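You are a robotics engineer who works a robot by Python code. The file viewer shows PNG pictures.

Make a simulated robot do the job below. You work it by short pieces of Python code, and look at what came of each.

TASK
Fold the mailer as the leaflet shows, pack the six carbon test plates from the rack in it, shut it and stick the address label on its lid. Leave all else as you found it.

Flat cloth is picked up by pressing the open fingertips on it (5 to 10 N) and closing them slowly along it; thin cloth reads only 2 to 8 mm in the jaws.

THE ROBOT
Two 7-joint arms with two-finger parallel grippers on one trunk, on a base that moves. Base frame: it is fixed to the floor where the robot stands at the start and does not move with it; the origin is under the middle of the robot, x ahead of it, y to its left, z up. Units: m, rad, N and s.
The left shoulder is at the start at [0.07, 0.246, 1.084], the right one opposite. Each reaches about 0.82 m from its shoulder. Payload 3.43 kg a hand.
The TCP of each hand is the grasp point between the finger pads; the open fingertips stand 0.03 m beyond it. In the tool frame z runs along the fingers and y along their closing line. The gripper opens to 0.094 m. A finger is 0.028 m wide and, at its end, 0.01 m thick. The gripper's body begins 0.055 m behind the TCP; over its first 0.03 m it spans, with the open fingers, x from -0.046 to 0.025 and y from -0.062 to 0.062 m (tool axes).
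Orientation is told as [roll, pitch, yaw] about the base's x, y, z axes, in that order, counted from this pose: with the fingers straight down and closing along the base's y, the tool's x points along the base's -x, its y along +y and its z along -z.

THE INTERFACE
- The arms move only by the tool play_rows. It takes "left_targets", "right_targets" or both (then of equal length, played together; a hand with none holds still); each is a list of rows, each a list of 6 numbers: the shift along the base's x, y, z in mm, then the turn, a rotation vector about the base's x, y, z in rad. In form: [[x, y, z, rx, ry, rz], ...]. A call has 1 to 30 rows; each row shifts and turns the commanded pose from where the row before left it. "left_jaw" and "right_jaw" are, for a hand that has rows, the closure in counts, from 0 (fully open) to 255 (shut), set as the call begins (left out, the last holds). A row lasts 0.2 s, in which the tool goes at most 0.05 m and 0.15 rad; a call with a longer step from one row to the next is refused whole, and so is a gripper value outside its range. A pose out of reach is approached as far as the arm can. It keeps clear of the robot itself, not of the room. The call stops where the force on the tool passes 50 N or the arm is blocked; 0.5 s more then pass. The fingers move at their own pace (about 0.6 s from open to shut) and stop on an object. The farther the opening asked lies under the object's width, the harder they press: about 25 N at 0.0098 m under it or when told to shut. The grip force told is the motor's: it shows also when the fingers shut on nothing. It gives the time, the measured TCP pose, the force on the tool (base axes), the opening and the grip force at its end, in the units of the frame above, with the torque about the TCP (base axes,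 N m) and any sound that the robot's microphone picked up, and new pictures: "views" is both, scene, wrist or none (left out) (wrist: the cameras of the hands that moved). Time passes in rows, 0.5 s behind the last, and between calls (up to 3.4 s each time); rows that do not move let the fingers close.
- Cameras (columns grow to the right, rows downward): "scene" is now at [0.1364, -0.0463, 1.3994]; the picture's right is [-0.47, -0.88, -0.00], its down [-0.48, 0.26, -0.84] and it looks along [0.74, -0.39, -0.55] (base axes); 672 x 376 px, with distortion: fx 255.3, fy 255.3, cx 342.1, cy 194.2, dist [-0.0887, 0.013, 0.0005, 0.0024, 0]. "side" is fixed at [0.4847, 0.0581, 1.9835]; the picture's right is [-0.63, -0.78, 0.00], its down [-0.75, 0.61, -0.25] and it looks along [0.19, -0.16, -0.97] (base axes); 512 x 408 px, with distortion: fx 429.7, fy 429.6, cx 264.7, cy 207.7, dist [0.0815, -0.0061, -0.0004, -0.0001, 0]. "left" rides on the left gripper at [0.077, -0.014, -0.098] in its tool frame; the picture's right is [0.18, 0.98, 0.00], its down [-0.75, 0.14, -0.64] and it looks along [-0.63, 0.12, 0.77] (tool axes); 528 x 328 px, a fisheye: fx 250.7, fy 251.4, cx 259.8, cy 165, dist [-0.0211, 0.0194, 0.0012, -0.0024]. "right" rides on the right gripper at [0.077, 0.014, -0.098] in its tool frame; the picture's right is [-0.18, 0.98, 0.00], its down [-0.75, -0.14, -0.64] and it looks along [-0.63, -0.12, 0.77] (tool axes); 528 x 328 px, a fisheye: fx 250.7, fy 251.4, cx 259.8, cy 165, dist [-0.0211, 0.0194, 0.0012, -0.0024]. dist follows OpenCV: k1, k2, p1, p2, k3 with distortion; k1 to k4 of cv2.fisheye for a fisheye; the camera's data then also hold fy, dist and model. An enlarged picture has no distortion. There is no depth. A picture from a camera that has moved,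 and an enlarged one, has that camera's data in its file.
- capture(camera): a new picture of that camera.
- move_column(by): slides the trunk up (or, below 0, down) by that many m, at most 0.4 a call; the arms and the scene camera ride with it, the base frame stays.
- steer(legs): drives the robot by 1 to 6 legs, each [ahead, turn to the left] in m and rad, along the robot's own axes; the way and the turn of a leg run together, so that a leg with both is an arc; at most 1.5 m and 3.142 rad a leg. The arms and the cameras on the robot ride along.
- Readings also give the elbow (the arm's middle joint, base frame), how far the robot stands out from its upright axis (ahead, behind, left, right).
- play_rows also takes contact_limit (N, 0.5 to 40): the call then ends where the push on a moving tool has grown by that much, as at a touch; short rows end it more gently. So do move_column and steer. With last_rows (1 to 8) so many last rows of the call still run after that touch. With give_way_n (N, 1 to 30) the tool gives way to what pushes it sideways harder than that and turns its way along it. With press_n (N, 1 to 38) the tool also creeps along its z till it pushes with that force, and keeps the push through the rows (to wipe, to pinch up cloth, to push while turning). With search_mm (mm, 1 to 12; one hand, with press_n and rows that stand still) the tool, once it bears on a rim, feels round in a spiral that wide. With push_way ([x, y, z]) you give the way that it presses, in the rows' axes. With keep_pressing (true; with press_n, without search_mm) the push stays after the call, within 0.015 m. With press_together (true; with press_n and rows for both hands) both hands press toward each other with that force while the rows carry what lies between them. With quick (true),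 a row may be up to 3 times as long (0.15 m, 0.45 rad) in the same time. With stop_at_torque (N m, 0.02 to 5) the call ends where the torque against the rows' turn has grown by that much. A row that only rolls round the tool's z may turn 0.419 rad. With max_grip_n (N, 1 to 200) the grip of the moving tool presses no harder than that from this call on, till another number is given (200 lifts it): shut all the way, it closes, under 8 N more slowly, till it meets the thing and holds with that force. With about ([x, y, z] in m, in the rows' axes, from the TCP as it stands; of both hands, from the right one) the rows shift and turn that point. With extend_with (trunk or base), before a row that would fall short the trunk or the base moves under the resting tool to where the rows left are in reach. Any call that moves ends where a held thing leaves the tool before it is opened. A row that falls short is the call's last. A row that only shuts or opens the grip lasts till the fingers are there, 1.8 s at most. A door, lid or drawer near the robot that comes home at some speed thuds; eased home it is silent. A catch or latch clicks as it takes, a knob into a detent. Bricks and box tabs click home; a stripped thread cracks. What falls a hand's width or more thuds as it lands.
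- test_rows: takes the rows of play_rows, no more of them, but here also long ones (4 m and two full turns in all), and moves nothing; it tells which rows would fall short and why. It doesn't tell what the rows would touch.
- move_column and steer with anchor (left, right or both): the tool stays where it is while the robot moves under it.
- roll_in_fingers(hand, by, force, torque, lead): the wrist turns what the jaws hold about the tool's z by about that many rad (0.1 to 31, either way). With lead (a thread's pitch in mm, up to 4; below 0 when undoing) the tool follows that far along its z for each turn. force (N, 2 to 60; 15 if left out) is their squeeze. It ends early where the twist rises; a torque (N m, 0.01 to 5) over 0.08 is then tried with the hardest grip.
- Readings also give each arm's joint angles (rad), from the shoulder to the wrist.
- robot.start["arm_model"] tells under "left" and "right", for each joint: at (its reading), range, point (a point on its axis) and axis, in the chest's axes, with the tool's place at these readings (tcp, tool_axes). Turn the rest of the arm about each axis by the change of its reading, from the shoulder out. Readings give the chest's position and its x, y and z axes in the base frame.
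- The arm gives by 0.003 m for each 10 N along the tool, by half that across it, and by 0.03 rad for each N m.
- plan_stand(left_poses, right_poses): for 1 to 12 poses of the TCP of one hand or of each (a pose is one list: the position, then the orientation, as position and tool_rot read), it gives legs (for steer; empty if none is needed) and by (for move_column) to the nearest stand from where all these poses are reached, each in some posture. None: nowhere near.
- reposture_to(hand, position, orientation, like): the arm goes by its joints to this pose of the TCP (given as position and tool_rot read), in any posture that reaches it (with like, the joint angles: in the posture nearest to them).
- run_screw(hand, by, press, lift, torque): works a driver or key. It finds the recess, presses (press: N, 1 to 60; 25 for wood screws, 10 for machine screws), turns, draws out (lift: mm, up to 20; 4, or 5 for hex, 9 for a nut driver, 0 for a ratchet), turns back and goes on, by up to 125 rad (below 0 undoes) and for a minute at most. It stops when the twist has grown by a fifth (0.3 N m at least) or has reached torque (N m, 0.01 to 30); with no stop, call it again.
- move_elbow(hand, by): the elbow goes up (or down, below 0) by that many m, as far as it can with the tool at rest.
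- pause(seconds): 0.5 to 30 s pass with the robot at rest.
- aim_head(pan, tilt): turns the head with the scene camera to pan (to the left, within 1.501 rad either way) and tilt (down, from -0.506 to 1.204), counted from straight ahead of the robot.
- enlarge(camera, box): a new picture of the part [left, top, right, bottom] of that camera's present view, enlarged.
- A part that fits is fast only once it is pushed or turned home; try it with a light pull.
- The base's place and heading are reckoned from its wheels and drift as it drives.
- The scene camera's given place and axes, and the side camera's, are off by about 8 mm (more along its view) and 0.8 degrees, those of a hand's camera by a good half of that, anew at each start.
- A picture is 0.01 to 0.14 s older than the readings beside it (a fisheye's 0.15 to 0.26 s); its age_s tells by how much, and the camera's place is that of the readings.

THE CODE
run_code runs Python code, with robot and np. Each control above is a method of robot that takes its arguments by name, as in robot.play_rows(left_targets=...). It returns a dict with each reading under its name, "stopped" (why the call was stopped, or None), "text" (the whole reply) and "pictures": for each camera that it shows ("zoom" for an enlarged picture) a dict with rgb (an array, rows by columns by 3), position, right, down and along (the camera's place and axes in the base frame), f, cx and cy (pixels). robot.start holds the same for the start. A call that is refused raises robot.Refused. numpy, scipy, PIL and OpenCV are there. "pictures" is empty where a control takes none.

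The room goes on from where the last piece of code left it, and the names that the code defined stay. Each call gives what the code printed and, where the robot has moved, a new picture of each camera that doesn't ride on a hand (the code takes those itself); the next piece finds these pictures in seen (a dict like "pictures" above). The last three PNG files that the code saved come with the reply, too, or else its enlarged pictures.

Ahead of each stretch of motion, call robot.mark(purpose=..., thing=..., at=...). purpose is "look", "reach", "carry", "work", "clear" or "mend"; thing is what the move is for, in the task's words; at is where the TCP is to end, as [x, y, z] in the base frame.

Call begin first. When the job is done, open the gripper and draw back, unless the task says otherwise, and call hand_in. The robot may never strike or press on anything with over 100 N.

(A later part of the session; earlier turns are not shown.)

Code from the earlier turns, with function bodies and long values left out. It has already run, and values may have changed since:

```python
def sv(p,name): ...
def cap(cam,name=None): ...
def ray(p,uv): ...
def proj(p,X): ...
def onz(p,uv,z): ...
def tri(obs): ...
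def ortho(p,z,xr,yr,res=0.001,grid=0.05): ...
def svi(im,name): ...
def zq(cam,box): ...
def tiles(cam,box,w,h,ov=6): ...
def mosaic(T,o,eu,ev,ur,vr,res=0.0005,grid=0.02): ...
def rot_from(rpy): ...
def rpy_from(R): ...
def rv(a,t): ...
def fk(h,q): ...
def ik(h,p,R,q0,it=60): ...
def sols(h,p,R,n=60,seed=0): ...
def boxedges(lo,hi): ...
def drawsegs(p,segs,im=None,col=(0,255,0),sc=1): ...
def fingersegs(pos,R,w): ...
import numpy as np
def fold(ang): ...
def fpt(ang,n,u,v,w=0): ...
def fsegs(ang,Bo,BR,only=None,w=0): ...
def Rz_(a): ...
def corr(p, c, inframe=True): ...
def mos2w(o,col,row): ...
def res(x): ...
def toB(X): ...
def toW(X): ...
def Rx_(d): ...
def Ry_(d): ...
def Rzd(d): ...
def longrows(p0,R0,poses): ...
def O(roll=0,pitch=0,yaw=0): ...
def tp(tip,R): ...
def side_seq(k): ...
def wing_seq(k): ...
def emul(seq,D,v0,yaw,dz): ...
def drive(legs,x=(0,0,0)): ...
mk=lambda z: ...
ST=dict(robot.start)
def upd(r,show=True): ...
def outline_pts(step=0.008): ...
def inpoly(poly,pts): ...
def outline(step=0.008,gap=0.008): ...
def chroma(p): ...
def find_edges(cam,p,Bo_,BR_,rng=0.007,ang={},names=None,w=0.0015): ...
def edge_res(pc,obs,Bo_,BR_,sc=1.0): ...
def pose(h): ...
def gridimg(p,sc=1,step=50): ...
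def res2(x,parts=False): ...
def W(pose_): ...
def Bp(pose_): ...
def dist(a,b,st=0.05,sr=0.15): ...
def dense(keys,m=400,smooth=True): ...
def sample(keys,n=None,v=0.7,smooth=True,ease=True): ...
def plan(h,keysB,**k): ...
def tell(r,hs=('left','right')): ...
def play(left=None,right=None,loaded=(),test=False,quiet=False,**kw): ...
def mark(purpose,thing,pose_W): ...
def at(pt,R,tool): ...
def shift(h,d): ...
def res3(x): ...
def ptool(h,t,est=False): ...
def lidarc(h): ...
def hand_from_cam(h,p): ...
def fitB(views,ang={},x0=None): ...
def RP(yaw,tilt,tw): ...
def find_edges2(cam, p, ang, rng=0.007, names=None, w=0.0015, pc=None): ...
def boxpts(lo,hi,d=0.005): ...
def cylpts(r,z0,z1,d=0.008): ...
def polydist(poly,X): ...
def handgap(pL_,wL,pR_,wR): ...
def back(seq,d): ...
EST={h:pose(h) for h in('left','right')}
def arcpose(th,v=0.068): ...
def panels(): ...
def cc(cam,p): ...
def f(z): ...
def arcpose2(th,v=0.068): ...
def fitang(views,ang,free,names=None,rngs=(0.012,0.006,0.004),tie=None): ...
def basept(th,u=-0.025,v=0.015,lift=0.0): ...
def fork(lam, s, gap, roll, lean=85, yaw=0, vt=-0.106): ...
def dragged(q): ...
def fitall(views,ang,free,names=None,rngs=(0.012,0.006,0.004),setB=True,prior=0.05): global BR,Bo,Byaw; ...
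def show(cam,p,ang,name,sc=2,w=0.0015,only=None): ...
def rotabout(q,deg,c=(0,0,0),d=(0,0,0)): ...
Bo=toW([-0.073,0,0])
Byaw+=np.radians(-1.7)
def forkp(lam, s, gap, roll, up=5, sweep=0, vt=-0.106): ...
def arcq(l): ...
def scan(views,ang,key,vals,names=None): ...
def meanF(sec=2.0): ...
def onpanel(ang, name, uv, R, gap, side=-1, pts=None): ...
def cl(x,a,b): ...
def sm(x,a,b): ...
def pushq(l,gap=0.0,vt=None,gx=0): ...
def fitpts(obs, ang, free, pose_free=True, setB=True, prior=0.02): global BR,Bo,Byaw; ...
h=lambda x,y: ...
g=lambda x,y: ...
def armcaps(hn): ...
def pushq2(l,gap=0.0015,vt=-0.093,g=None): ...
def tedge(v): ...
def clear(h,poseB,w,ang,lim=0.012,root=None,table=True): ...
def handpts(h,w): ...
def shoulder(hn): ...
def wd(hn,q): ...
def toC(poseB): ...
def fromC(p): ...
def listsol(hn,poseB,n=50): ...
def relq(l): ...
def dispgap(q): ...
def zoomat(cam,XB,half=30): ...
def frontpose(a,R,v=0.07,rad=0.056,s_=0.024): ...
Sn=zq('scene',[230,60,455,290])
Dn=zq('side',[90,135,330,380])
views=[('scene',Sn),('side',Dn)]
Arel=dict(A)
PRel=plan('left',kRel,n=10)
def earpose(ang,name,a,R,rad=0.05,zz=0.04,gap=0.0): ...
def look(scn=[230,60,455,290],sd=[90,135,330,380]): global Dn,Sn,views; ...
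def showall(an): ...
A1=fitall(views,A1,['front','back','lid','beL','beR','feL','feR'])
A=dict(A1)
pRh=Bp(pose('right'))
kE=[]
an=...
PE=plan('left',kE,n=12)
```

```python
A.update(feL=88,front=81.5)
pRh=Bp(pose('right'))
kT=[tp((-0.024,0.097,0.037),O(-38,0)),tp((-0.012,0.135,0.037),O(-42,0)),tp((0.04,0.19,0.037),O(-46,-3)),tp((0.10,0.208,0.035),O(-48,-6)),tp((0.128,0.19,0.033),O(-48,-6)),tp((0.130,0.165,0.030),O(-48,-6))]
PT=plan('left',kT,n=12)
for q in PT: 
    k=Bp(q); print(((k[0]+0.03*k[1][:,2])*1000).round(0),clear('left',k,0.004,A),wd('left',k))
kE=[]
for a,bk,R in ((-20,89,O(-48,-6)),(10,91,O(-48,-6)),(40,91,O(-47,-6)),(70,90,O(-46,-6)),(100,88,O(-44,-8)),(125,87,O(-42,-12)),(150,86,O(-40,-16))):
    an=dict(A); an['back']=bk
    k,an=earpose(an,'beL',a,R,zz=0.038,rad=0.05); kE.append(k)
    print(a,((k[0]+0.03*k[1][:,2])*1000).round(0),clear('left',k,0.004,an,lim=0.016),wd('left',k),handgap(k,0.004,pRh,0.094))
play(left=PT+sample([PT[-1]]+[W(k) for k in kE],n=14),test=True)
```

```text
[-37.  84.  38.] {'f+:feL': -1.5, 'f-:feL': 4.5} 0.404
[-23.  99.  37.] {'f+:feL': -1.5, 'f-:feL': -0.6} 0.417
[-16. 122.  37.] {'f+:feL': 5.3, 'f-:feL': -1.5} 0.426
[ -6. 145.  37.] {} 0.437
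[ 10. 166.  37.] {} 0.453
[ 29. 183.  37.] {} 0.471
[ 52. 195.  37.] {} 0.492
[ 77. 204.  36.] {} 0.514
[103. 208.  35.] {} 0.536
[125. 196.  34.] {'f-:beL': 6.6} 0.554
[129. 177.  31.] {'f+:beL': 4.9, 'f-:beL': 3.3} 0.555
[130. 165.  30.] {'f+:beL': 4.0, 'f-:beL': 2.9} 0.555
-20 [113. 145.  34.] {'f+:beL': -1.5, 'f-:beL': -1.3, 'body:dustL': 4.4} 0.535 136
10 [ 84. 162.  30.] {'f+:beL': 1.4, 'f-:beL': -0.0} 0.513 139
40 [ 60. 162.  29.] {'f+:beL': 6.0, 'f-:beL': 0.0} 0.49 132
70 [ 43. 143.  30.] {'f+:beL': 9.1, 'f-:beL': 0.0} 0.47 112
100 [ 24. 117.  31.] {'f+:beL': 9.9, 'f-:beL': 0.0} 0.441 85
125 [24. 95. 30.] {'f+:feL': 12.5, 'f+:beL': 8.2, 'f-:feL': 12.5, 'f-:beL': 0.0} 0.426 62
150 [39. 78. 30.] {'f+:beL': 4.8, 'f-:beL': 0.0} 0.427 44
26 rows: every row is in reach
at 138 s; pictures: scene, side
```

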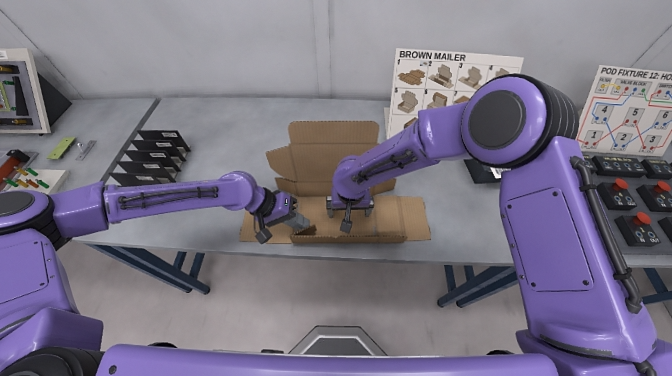

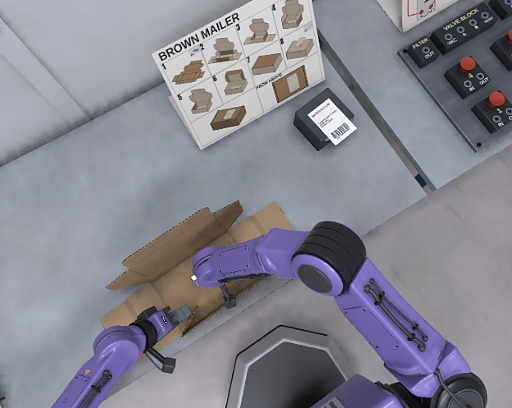

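```python
kT=[tp((-0.024,0.097,0.037),O(-38,0)),tp((-0.014,0.138,0.037),O(-42,0)),tp((0.04,0.195,0.037),O(-46,-3)),tp((0.10,0.214,0.035),O(-48,-6)),tp((0.134,0.198,0.033),O(-48,-6)),tp((0.135,0.172,0.031),O(-48,-6))]
PT=plan('left',kT,n=12)
for q in PT[6:]: 
    k=Bp(q); print(((k[0]+0.03*k[1][:,2])*1000).round(0),clear('left',k,0.004,A))
mark('reach','back left ear',PT[-1])
r=play(left=PT)
look(); showall(A)
```

```text
[ 53. 201.  37.] {}
[ 78. 210.  36.] {}
[105. 214.  35.] {}
[130. 204.  34.] {}
[135. 184.  32.] {'f+:beL': 11.9, 'f-:beL': 9.9}
[135. 172.  31.] {'f+:beL': 10.0, 'f-:beL': 8.4}
left err mm [ 3.1  0.1 -0.6] [-0.02 -0.12 -0.1 ]
t 140.4 stopped: None
left tip [138.1 172.1  30.5] rpy [-48.2  -4.1   4.4] F [0.3 0.6 0.3] T [ 0.02 -0.02  0.  ] w 0.0039 g 0.1 q [ 1.27  0.76  1.42  1.1  -0.36 -1.07  0.2 ] el [-0.18  0.42  0.31]
right tip [ 15.3 -40.4   2.7] rpy [ 0.  -8.1  1.6] F [ 0.5 -2.  19.4] T [-0.08  0.16 -0.2 ] w 0.0935 g 0.0 q [ 2.02 -0.13  0.5   1.61 -0.84 -0.61  1.31] el [-0.14 -0.2   0.49]
  > left joints allow a turn about the tool's z of: [3.491, -3.316]
at 140 s; pictures: scene, side, s1.png, s2.png
```

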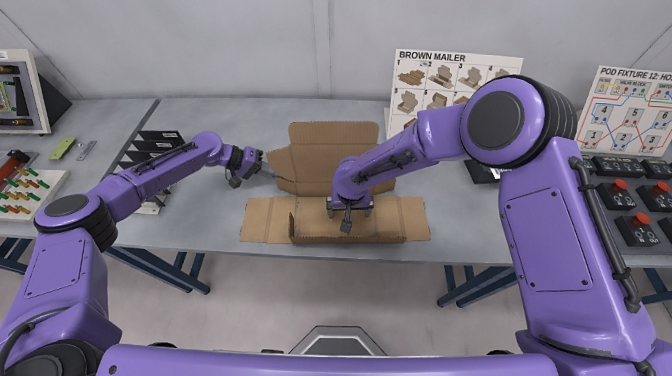

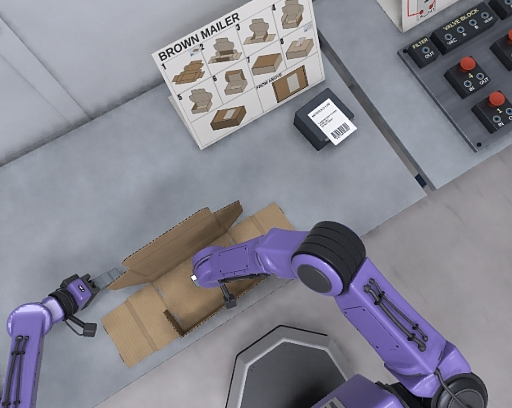

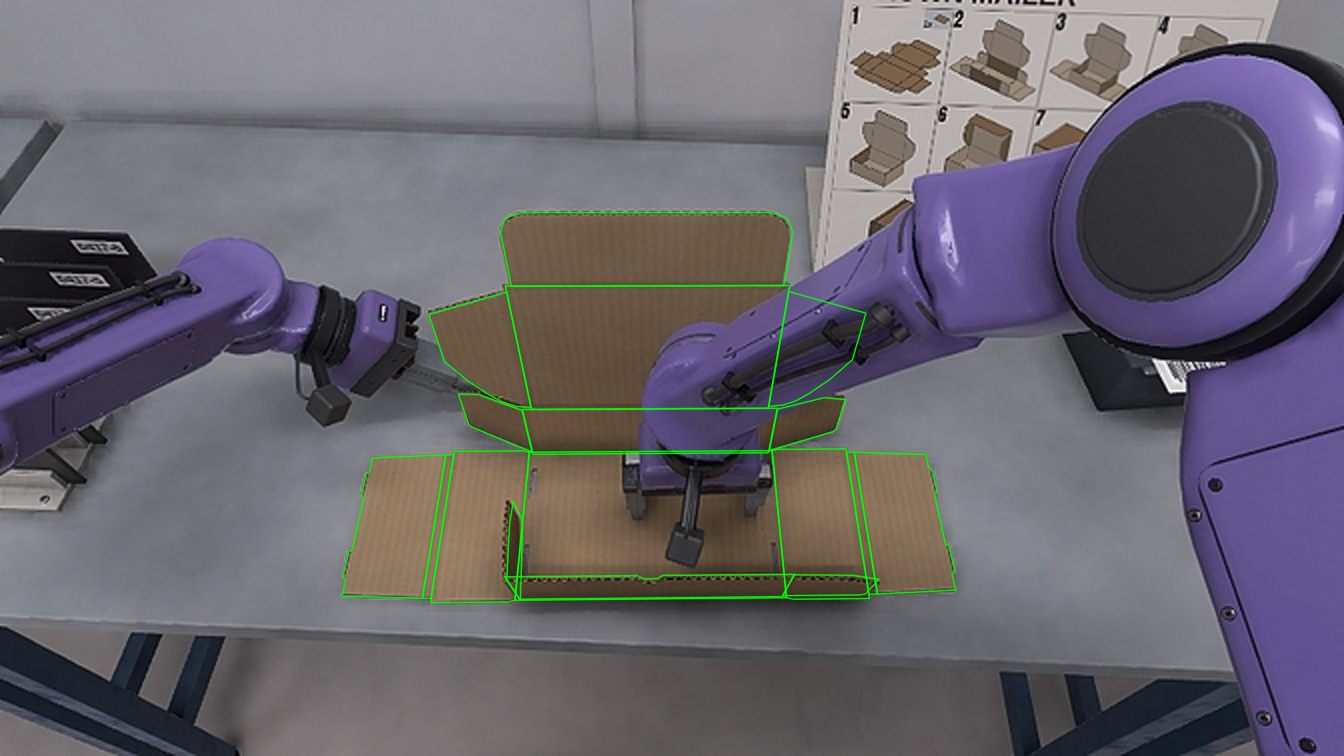

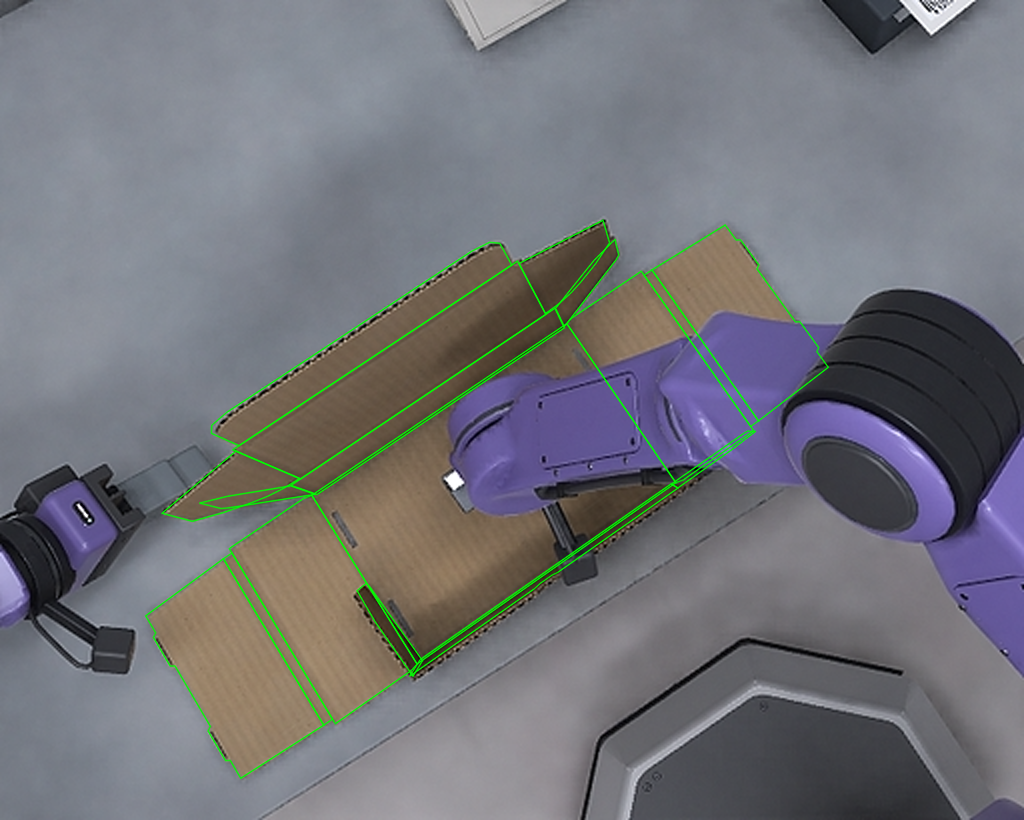

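```python
A.update(feL=86,front=80.5)
kE2=[tp((0.112,0.168,0.031),O(-48,-6))]
for a,bk,R in ((10,91,O(-48,-6)),(40,91,O(-47,-6)),(70,90,O(-46,-6)),(100,89,O(-44,-8)),(126,87.5,O(-42,-12)),(153,86.5,O(-40,-16))):
    an=dict(A); an['back']=bk
    k,an=earpose(an,'beL',a,R,zz=0.038,rad=0.051); kE2.append(k)
PE=plan('left',kE2,n=14)
for q in PE[:4]: print(clear('left',Bp(q),0.004,A,lim=0.02))
mark('work','back left ear',PE[-1])
r=play(left=PE,loaded=('left',))
r=meanF(4.0)
look(); showall(an)
```

```text
{'f+:beL': 4.6, 'f-:beL': 3.1}
{'f+:beL': -1.4, 'f-:beL': -1.4}
{'f+:beL': -1.5, 'f-:beL': -1.5}
{'f+:beL': -0.6, 'f+:outL': 18.9, 'f-:beL': -1.5}
t 143.9 stopped: None
left tip [40.4 76.1 30.4] rpy [-41.9 -12.3  10.6] F [-1.9  6.5  0.8] T [-0.28 -0.04  0.  ] w 0.0037 g 0.2 q [ 1.6   0.84  0.96  1.83 -1.36 -0.3   0.99] el [-0.18  0.44  0.37]
right tip [ 14.5 -41.1   2.7] rpy [-0.1 -8.2  1.8] F [ 3.4 -7.2 22.2] T [-0.07  0.1  -0.03] w 0.0924 g 0.0 q [ 2.02 -0.13  0.5   1.61 -0.84 -0.6   1.3 ] el [-0.14 -0.2   0.49]
  > left joints allow a turn about the tool's z of: [4.014, -4.363]
t 147.9 {'left': array([-1.3148,  5.4768,  1.85  ]), 'right': array([ 2.7399, -8.0004, 19.55  ])}
at 148 s; pictures: scene, side, s1.png, s2.png
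```

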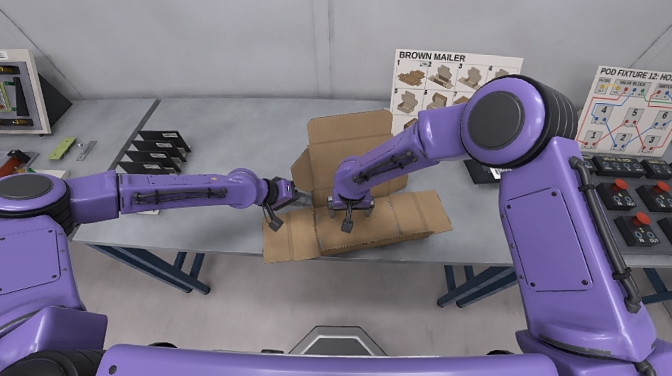

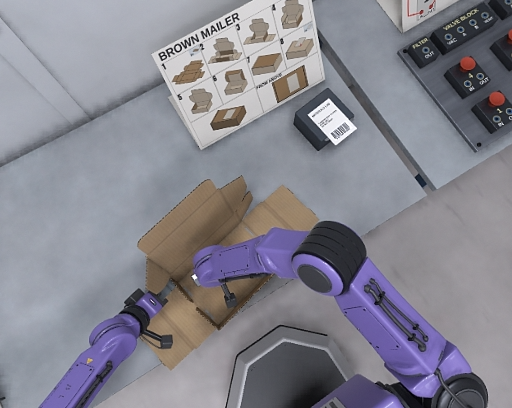

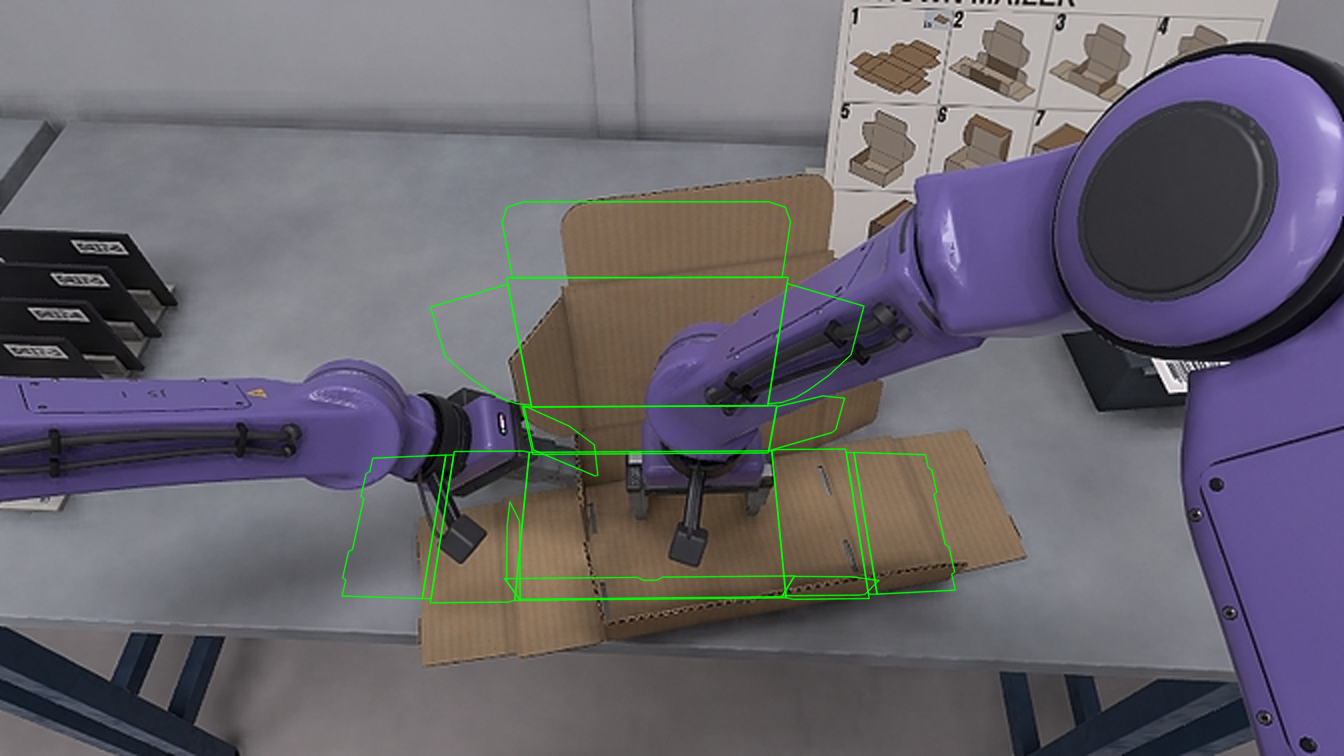

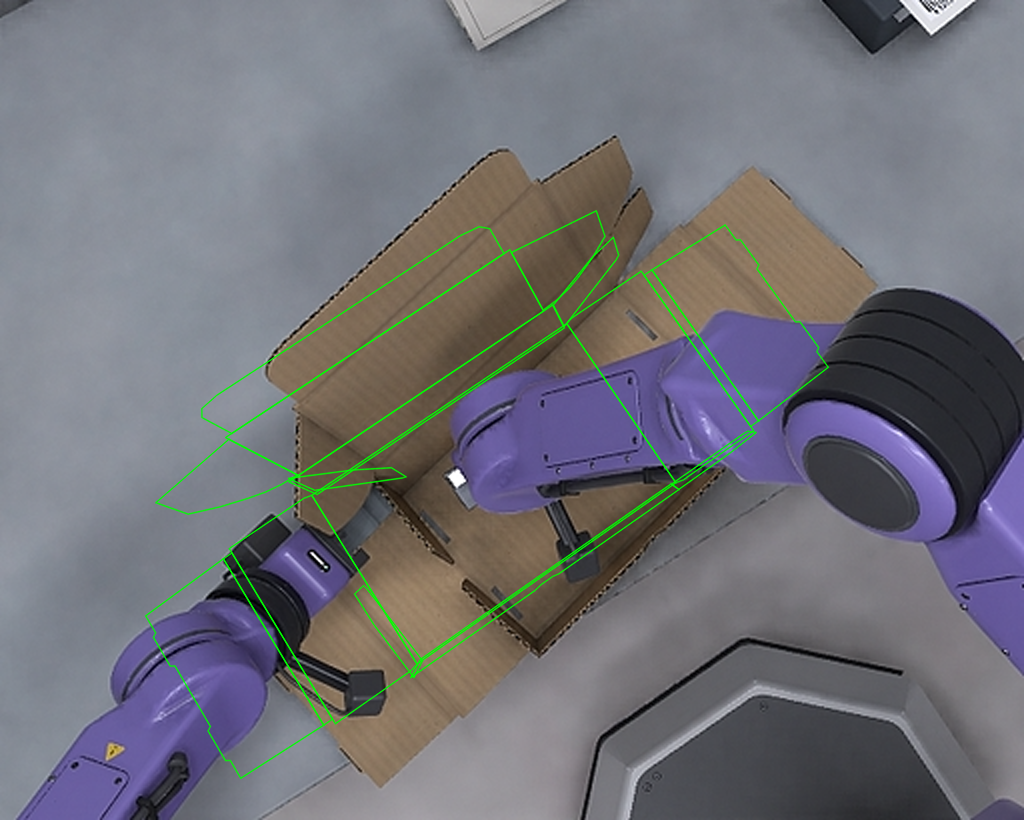

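```python
Lw=cap('left'); sv(Lw,'s0.png')
Z1=zq('side',[205,335,275,400]) if False else zq('side',[140,255,230,330]); sv(Z1,'s1.png')
Z2=zq('scene',[262,160,345,235]); sv(Z2,'s2.png')
print(Sn['rgb'].shape,Dn['rgb'].shape)
```

```text
(378, 672, 3) (410, 512, 3)
at 148 s; pictures: s0.png, s1.png, s2.png
```

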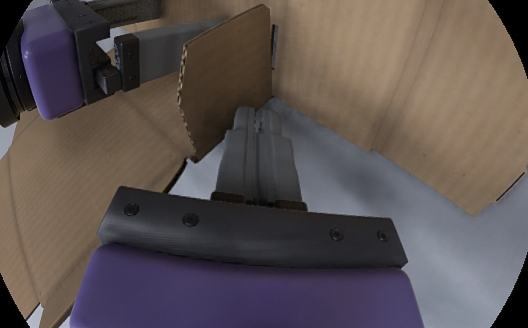

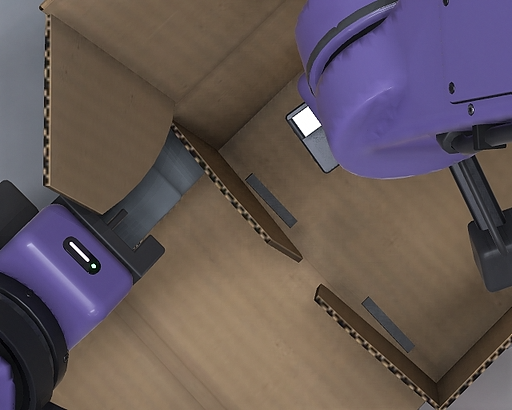

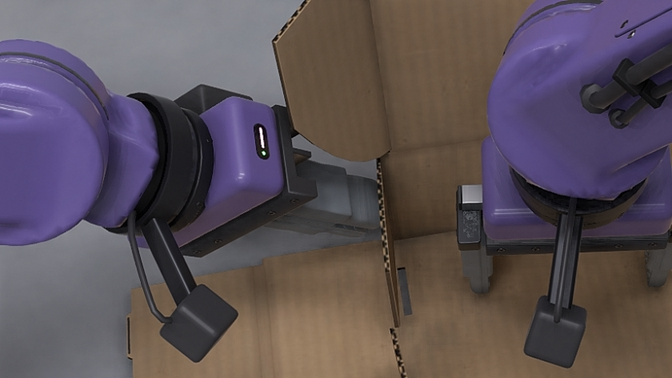

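```python
P_,T_=fold(A)
for n in ('base','outL','stripL','inL','tuck','lid','back'): print(n,(P_[n]['poly']*1000).round(1).tolist())
hh=lambda x,y:(x/2-0.25,y/2-0.25)
BoOld,ByawOld=Bo.copy(),Byaw
obs=[('side',Dn,hh(383,787),'inL',-72.5,268.4,0),('side',Dn,hh(752,167),'inR',72.5,-268.4,1.5),('side',Dn,hh(877,288),'inR',-72.5,-268.4,1.5),
('scene',Sn,hh(424,665),'inL',-72.5,268.4,0),('scene',Sn,hh(419,520),'inL',72.5,268.4,1.5),('scene',Sn,hh(967,431),'inR',72.5,-268.4,1.5),('scene',Sn,hh(1026,557),'inR',-72.5,-268.4,0),
('side',Dn,hh(297,516),'dustL',268.9,170.4,0),('side',Dn,hh(297,410),'dustL',292.2,106.7,0),('scene',Sn,hh(511,358),'dustL',268.9,170.4,0),
('side',Dn,hh(614,137),'dustR',268.9,-170.4,0),('side',Dn,hh(452,563),'beL',81,185,0),('side',Dn,hh(381,489),'beL',147.6,114.7,0),('side',Dn,hh(539,655),'feL',-147.6,114.7,0),('side',Dn,hh(463,587),'feL',-131.4,186.5,0)]
A2=dict(A); A2.update(beL=92,dustL=60,back=86)
A2=fitpts(obs,A2,['dustL','back','lid','beL','front','feL'])
A2=fitall(views,A2,['back','lid','beR','dustL','tuck'],rngs=(0.006,0.004))
showall(A2)
for h_ in ('left','right'):
    k=Bp(pose(h_)); print(h_,((k[0]+0.03*k[1][:,2])*1000).round(1),np.degrees(rpy_from(k[1])).round(1),clear(h_,k,ST[h_+'_width'],A2))
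print('Bo',Bo,BoOld,np.degrees(Byaw),np.degrees(ByawOld),[round(float(tedge(v)),3) for v in (-0.27,-0.2,0,0.2,0.27)])
```

```text
base [[-76.3, -118.3], [76.3, -118.3], [76.3, 118.3], [-76.3, 118.3]]
outL [[-76.3, 118.3], [-77.8, 124.4], [-77.8, 191.1], [77.8, 191.1], [77.8, 124.4], [76.3, 118.3]]
stripL [[-73.8, 191.1], [-73.8, 198.7], [73.8, 198.7], [73.8, 191.1]]
inL [[-73.8, 198.7], [-70.8, 268.4], [-55.6, 268.4], [-53.6, 271.5], [-28.3, 271.5], [-26.3, 268.4], [26.3, 268.4], [28.3, 271.5], [53.6, 271.5], [55.6, 268.4], [70.8, 268.4], [73.8, 198.7]]
tuck [[298.2, -102.1], [298.2, 102.1], [348.8, 102.1], [360.9, 97.1], [365.5, 84.9], [365.5, -84.9], [360.9, -97.1], [348.8, -102.1]]
lid [[149.1, -106.7], [149.1, 106.7], [298.2, 106.7], [298.2, -106.7]]
back [[76.3, -114.7], [76.3, 114.7], [149.1, 114.7], [149.1, -114.7]]
moved [-17.7 -63.8] 10.14 {'lid': -20.2, 'back': 90.4, 'beL': 85.2, 'beR': -18.8, 'tuck': 0.0, 'front': 79.0, 'feL': 85.7, 'feR': 0.0, 'dustL': 44.1} res [2.  3.  2.4 3.8 3.4 2.8 2.4 0.9 1.3 1.7 0.9 3.2 0.4 1.1 0.4]
moved mm [0.2 0.2] deg -0.01 {'lid': -7.9, 'back': 82.4, 'beL': 85.2, 'beR': -19.2, 'tuck': 0.3, 'front': 79.0, 'feL': 85.7, 'feR': 0.0, 'dustL': 40.9} [93, 80] med 0.24
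left [ 81.7 127.4  30.3] [-41.8 -12.3   0.4] {'f+:beL': 11.6, 'f-:back': 2.4, 'f-:beL': 0.9, 'body:dustL': -1.4}
right [35.5 16.5  2.7] [-0.1 -8.2 -8.3] {'f+:table': 2.1, 'f+:base': -0.9, 'f-:table': 2.3, 'f-:base': -0.7}
Bo [0.625  0.0635 0.8514] [0.6466 0.1257 0.8514] 6.444409661609335 -3.6855841376044447 [-0.172, -0.155, -0.106, -0.056, -0.039]
at 148 s; pictures: s1.png, s2.png
```

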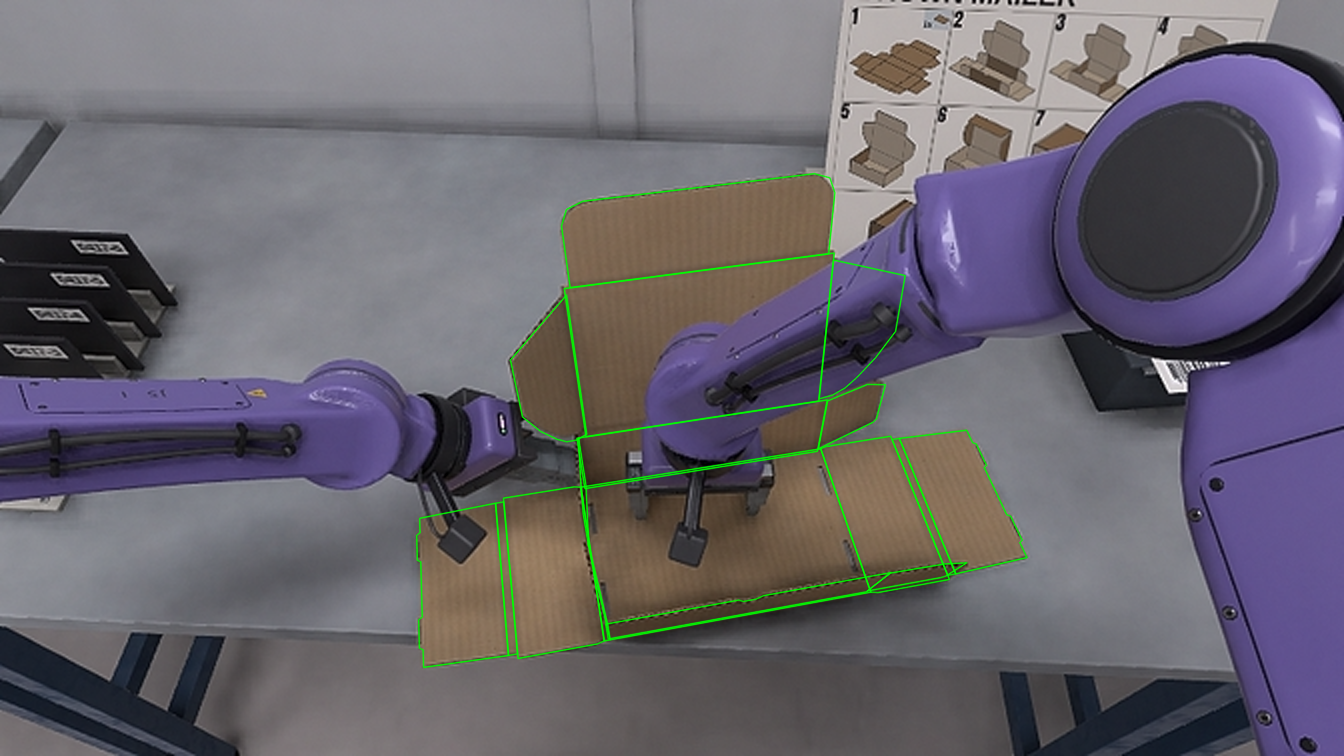

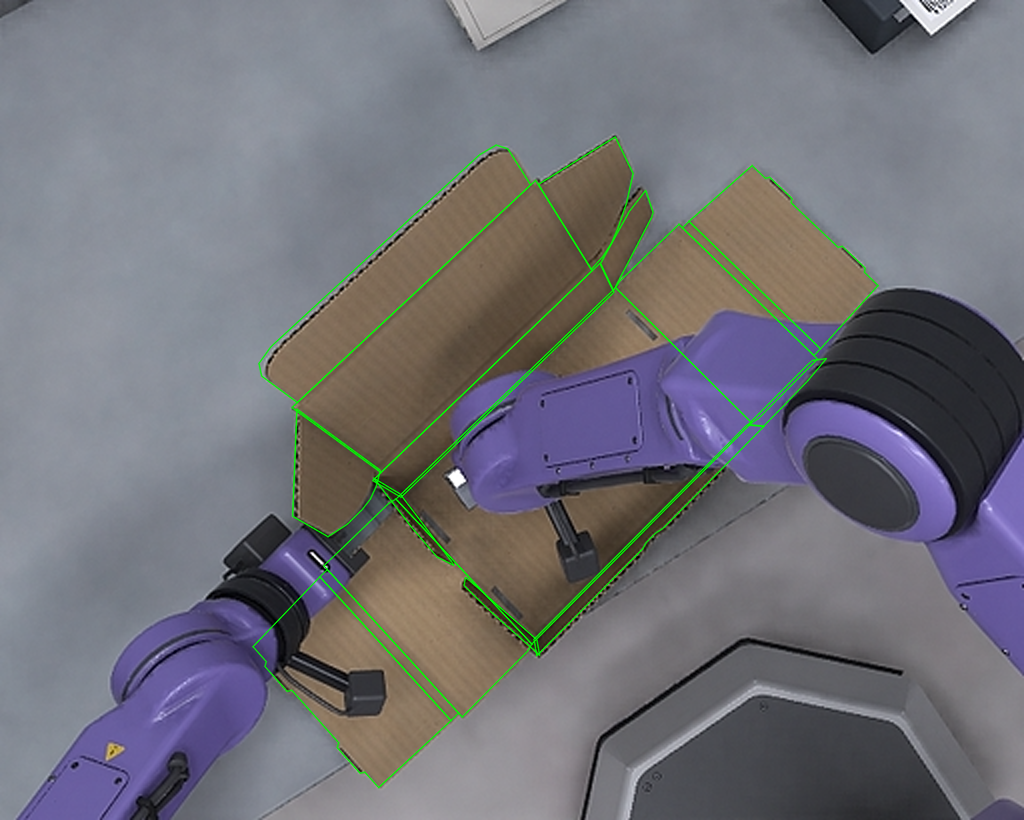

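```python
A2=fitall(views,A2,['back','lid','beR','dustL','tuck','outL','outR','inL','inR'],rngs=(0.006,0.004),prior=0.02)
print('shoulders',shoulder('left').round(3),shoulder('right').round(3))
A=dict(A2); A.update(outL=0,outR=0,inL=0,inR=0)
Af=dict(A); Af.update(back=88,lid=-2,dustL=22,beL=50,front=80)
Rh=tp((0.0,-0.048,0.0035),O(0,-8,0))
for a,bk,R in ((50,88,O(-52,-10)),(75,88,O(-52,-12)),(100,88,O(-50,-15)),(126,87.5,O(-48,-20)),(153,86.5,O(-46,-25))):
    for du in (0,25):
        an=dict(Af); an['back']=bk; an['dustL']=du
        k,an=earpose(an,'beL',a,R,zz=0.036,rad=0.053)
        print(a,du,((k[0]+0.03*k[1][:,2])*1000).round(0),clear('left',k,0.004,an,lim=0.018),wd('left',k),handgap(k,0.004,Rh,0.094))
```

```text
moved mm [-0.4 -0.4] deg 0.1 {'lid': -6.4, 'back': 81.3, 'beL': 85.2, 'beR': -20.1, 'tuck': -0.0, 'front': 79.0, 'feL': 85.7, 'feR': 0.0, 'dustL': 39.4, 'outL': 2.3, 'outR': 0.9, 'inL': -3.4, 'inR': -3.2} [97, 78] med 0.19
shoulders [-0.324  0.376  0.385] [-0.425 -0.106  0.385]
50 0 [ 53. 159.  29.] {'f+:beL': 6.9, 'f+:outL': 16.8, 'f-:beL': -0.0} 0.408 138
50 25 [ 53. 159.  29.] {'f+:beL': 6.9, 'f+:outL': 16.8, 'f-:beL': -0.0} 0.408 138
75 0 [ 39. 140.  30.] {'f+:beL': 8.4, 'f+:outL': 17.1, 'f-:beL': -0.0} 0.393 117
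75 25 [ 39. 140.  30.] {'f+:beL': 8.4, 'f+:outL': 17.1, 'f-:beL': -0.0} 0.393 117
100 0 [ 27. 115.  29.] {'f+:base': 16.1, 'f+:feL': 17.8, 'f+:beL': 8.8, 'f+:outL': 16.0, 'f-:feL': 17.8, 'f-:beL': 0.0} 0.379 90
100 25 [ 27. 115.  29.] {'f+:base': 16.1, 'f+:feL': 17.8, 'f+:beL': 8.8, 'f+:outL': 16.0, 'f-:feL': 17.8, 'f-:beL': 0.0} 0.379 90
126 0 [23. 90. 27.] {'f+:table': 16.2, 'f+:base': 13.2, 'f+:feL': 4.6, 'f+:beL': 7.3, 'f-:feL': 3.7, 'f-:beL': 0.0} 0.373 64
126 25 [23. 90. 27.] {'f+:table': 16.2, 'f+:base': 13.2, 'f+:feL': 4.6, 'f+:beL': 7.3, 'f-:feL': 3.7, 'f-:beL': 0.0} 0.373 64
153 0 [40. 71. 27.] {'f+:table': 15.6, 'f+:base': 12.6, 'f+:feL': 7.9, 'f+:beL': 3.9, 'f-:feL': 10.6, 'f-:beL': 0.0, 'body:feL': 1.8, 'cam:front': 5.2, 'cam:feL': 6.3} 0.384 47
153 25 [40. 71. 27.] {'f+:table': 15.6, 'f+:base': 12.6, 'f+:feL': 7.9, 'f+:beL': 3.9, 'f-:feL': 10.6, 'f-:beL': 0.0, 'body:feL': 1.8, 'cam:front': 5.2, 'cam:feL': 6.3} 0.384 47
at 148 s; pictures: none, as the robot has not moved
```

```python
for a,bk,R in ((100,88,O(-48,-10)),(126,87.5,O(-46,-13)),(153,86.5,O(-44,-17))):
    for du in (0,25):
        an=dict(Af); an['back']=bk; an['dustL']=du
        k,an=earpose(an,'beL',a,R,zz=0.040,rad=0.053)
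        print(a,du,((k[0]+0.03*k[1][:,2])*1000).round(0),clear('left',k,0.004,an,lim=0.018),wd('left',k),handgap(k,0.004,Rh,0.094))
EST['left']=pose('left')
m=pose('right'); EST['right']=(m[0]+np.array([0,0,-0.008]),m[1])
kL=[tp((0.080,0.150,0.030),O(-46,-11)),tp((0.066,0.166,0.030),O(-51,-10)),tp((0.058,0.166,0.030),O(-52,-10))]
PL=plan('left',kL,n=6)
kR=[tp((0.035,0.014,0.012),O(0,-8,-8)),tp((0.017,-0.018,0.016),O(0,-8,-4)),tp((0.0,-0.046,0.012),O(0,-8,0)),tp((0.0,-0.048,0.004),O(0,-8,0))]
PR=[EST['right']]*4+plan('right',kR,n=7)
play(left=PL,right=PR,test=True)
for q in PR[4:]: print(clear('right',Bp(q),0.094,Af,lim=0.02))
```

```text
100 0 [ 23. 115.  33.] {'f+:feL': 14.9, 'f+:beL': 9.2, 'f-:feL': 16.0, 'f-:beL': 0.0} 0.385 91
100 25 [ 23. 115.  33.] {'f+:feL': 14.9, 'f+:beL': 9.2, 'f-:feL': 16.0, 'f-:beL': 0.0, 'body:dustL': 17.1} 0.385 91
126 0 [22. 91. 32.] {'f+:feL': 9.9, 'f+:beL': 7.6, 'f-:feL': 10.3, 'f-:beL': 0.0} 0.383 66
126 25 [22. 91. 32.] {'f+:feL': 9.9, 'f+:beL': 7.6, 'f-:feL': 10.3, 'f-:beL': 0.0, 'body:dustL': 13.4} 0.383 66
153 0 [39. 72. 32.] {'f+:beL': 4.0, 'f-:beL': 0.0, 'body:feL': 15.2} 0.393 49
153 25 [39. 72. 32.] {'f+:beL': 4.0, 'f-:beL': 0.0, 'body:feL': 15.2, 'body:dustL': 6.8, 'wrist:dustL': 16.9} 0.393 49
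11 rows: every row is in reach
{'f+:table': 2.5, 'f+:base': -0.5, 'f+:back': 17.3, 'f-:table': 1.9, 'f-:base': -1.1, 'body:lid': 5.9, 'wrist:lid': 16.4}
{'f+:table': 13.7, 'f+:base': 10.7, 'f-:table': 11.9, 'f-:base': 8.9, 'body:lid': 9.1, 'wrist:lid': 19.2}
{'f+:table': 15.6, 'f+:base': 12.6, 'f-:table': 14.3, 'f-:base': 11.3, 'body:lid': 18.4}
{'f+:table': 16.0, 'f+:base': 13.0, 'f-:table': 15.0, 'f-:base': 12.0}
{'f+:table': 14.7, 'f+:base': 11.7, 'f-:table': 14.3, 'f-:base': 11.3}
{'f+:table': 11.3, 'f+:base': 8.3, 'f-:table': 11.3, 'f-:base': 8.3, 'f-:outR': 16.5}
{'f+:table': 3.6, 'f+:base': 0.6, 'f-:table': 3.6, 'f-:base': 0.6, 'f-:outR': 11.9}
at 148 s; pictures: scene, side
```

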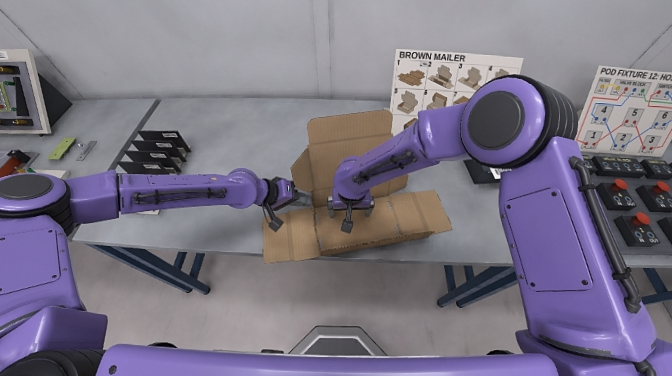

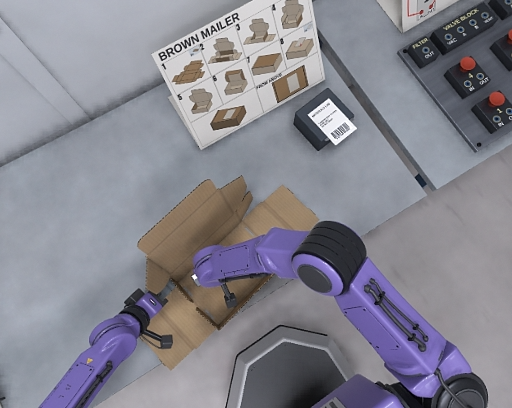

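```python
mark('mend','back left ear',PL[-1])
r=play(left=PL)
look([245,50,470,290],[100,125,340,380])
A3=dict(Af); A3['beL']=45
A3=scan(views,A3,'back',list(range(80,95)),['tuck','dustR'])
A3=scan(views,A3,'dustL',list(range(-6,45,3)),['dustL'])
A3=fitall(views,A3,['back','lid','beR','dustL','outL','outR','inL','inR'],rngs=(0.008,0.006,0.004),prior=0.02)
showall(A3)
```

```text
left err mm [ 0.8 -2.6 -0.5] [0.71 0.28 0.01]
t 150.1 stopped: None
left tip [ 58.8 163.6  29.2] rpy [-51.7  -6.    7.8] F [ 0.4 -0.1  0.5] T [-0.01 -0.01  0.  ] w 0.0038 g 0.0 q [ 1.33  1.08  1.19  1.91 -1.04 -0.27  0.6 ] el [-0.12  0.58  0.34]
right tip [36.  17.   2.7] rpy [-0.1 -8.2 -8.4] F [ 1.8 -6.5 19.4] T [-0.07  0.17 -0.07] w 0.0924 g 0.1 q [ 2.02 -0.13  0.5   1.61 -0.84 -0.61  1.31] el [-0.15 -0.11  0.49]
  > left joints allow a turn about the tool's z of: [3.84, -4.363]
back 82 [18, 51, 78, 21, 11, 6, 6, 5, 3, 2, 2, 1, 1, 0, 0]
dustL 18 [6, 7, 9, 10, 12, 15, 16, 19, 21, 20, 13, 6, 5, 4, 4, 3, 2]
moved mm [-0.1  0.1] deg 0.03 {'lid': -2.1, 'back': 81.9, 'beL': 45.0, 'beR': -19.5, 'tuck': -0.0, 'front': 80.0, 'feL': 85.7, 'feR': 0.0, 'dustL': 15.5, 'outL': 3.5, 'outR': 1.2, 'inL': -4.3, 'inR': -3.9} [89, 91] med 0.31
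at 150 s; pictures: scene, side, s1.png, s2.png
```

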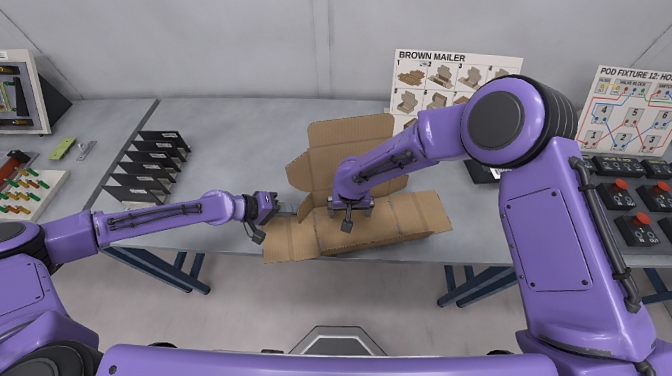

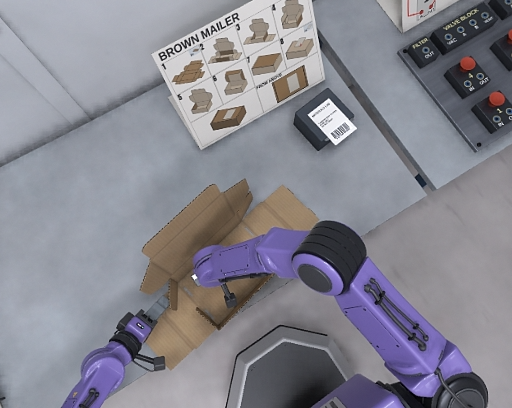

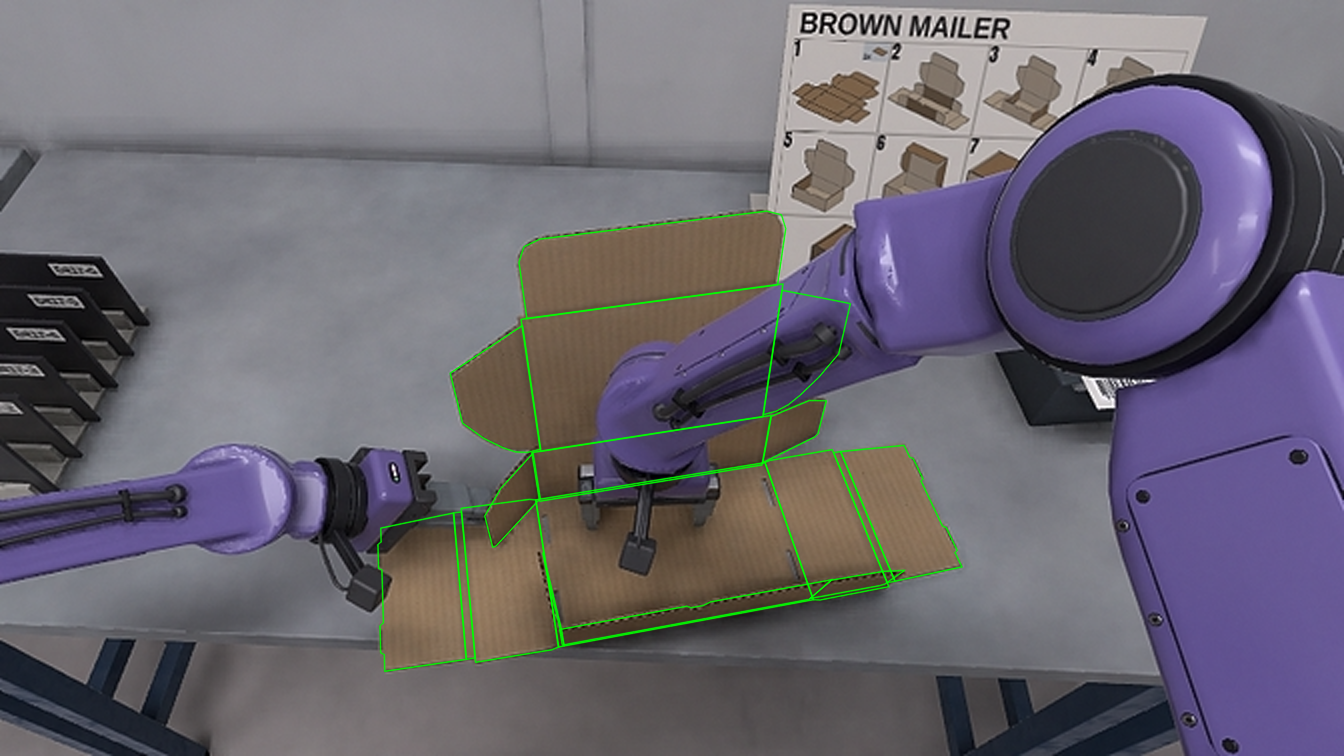

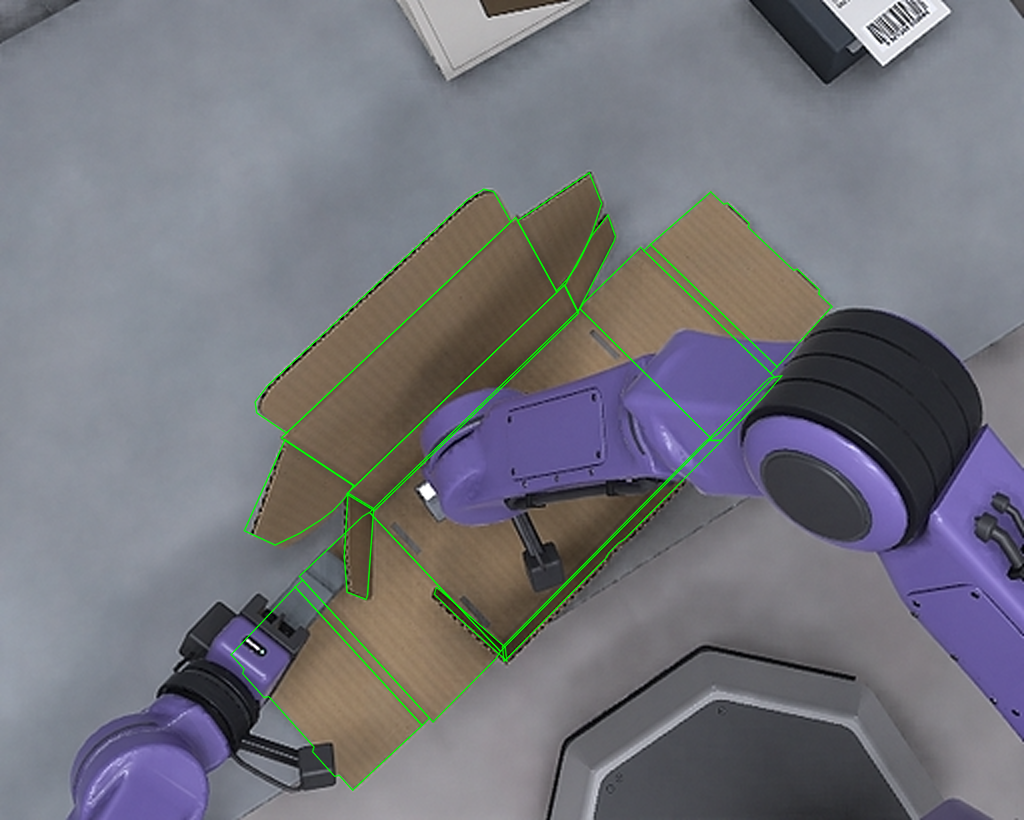

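```python
A=dict(A3)
PR=plan('right',kR,n=7)
mark('mend','hold the mailer base',PR[-1])
r=play(right=PR,quiet=True)
r=play(right=[EST['right']]*8,press_n=30,keep_pressing=True)
look([245,50,470,290],[100,125,340,380])
A=fitall(views,A,['back','lid','beR','dustL','outL','outR','inL','inR'],rngs=(0.008,0.006,0.004),prior=0.02)
showall(A)
```

```text
t 153.7 stopped: None
left tip [ 58.9 165.5  29.2] rpy [-51.8  -6.    7.9] F [ 0.6 -0.5  0.1] T [ 0.04 -0.    0.01] w 0.0038 g 0.0 q [ 1.33  1.08  1.19  1.91 -1.04 -0.27  0.59] el [-0.12  0.58  0.34]
right tip [ -1.3 -46.3   3.8] rpy [ 0.1 -7.7  0.3] F [-2.3 -3.7 30. ] T [ 0.    0.36 -0.04] w 0.0935 g 0.0 q [ 2.1   0.03  0.41  1.82 -1.01 -0.46  1.14] el [-0.16 -0.15  0.51]
  > right joints allow a turn about the tool's z of: [2.793, -4.363]
moved mm [-0.3  0.4] deg -0.0 {'lid': -1.3, 'back': 81.2, 'beL': 45.0, 'beR': -19.1, 'tuck': -0.0, 'front': 80.0, 'feL': 85.7, 'feR': 0.0, 'dustL': 15.5, 'outL': 4.1, 'outR': 1.9, 'inL': -7.1, 'inR': -5.2} [94, 80] med 0.36
at 154 s; pictures: scene, side, s1.png, s2.png
```

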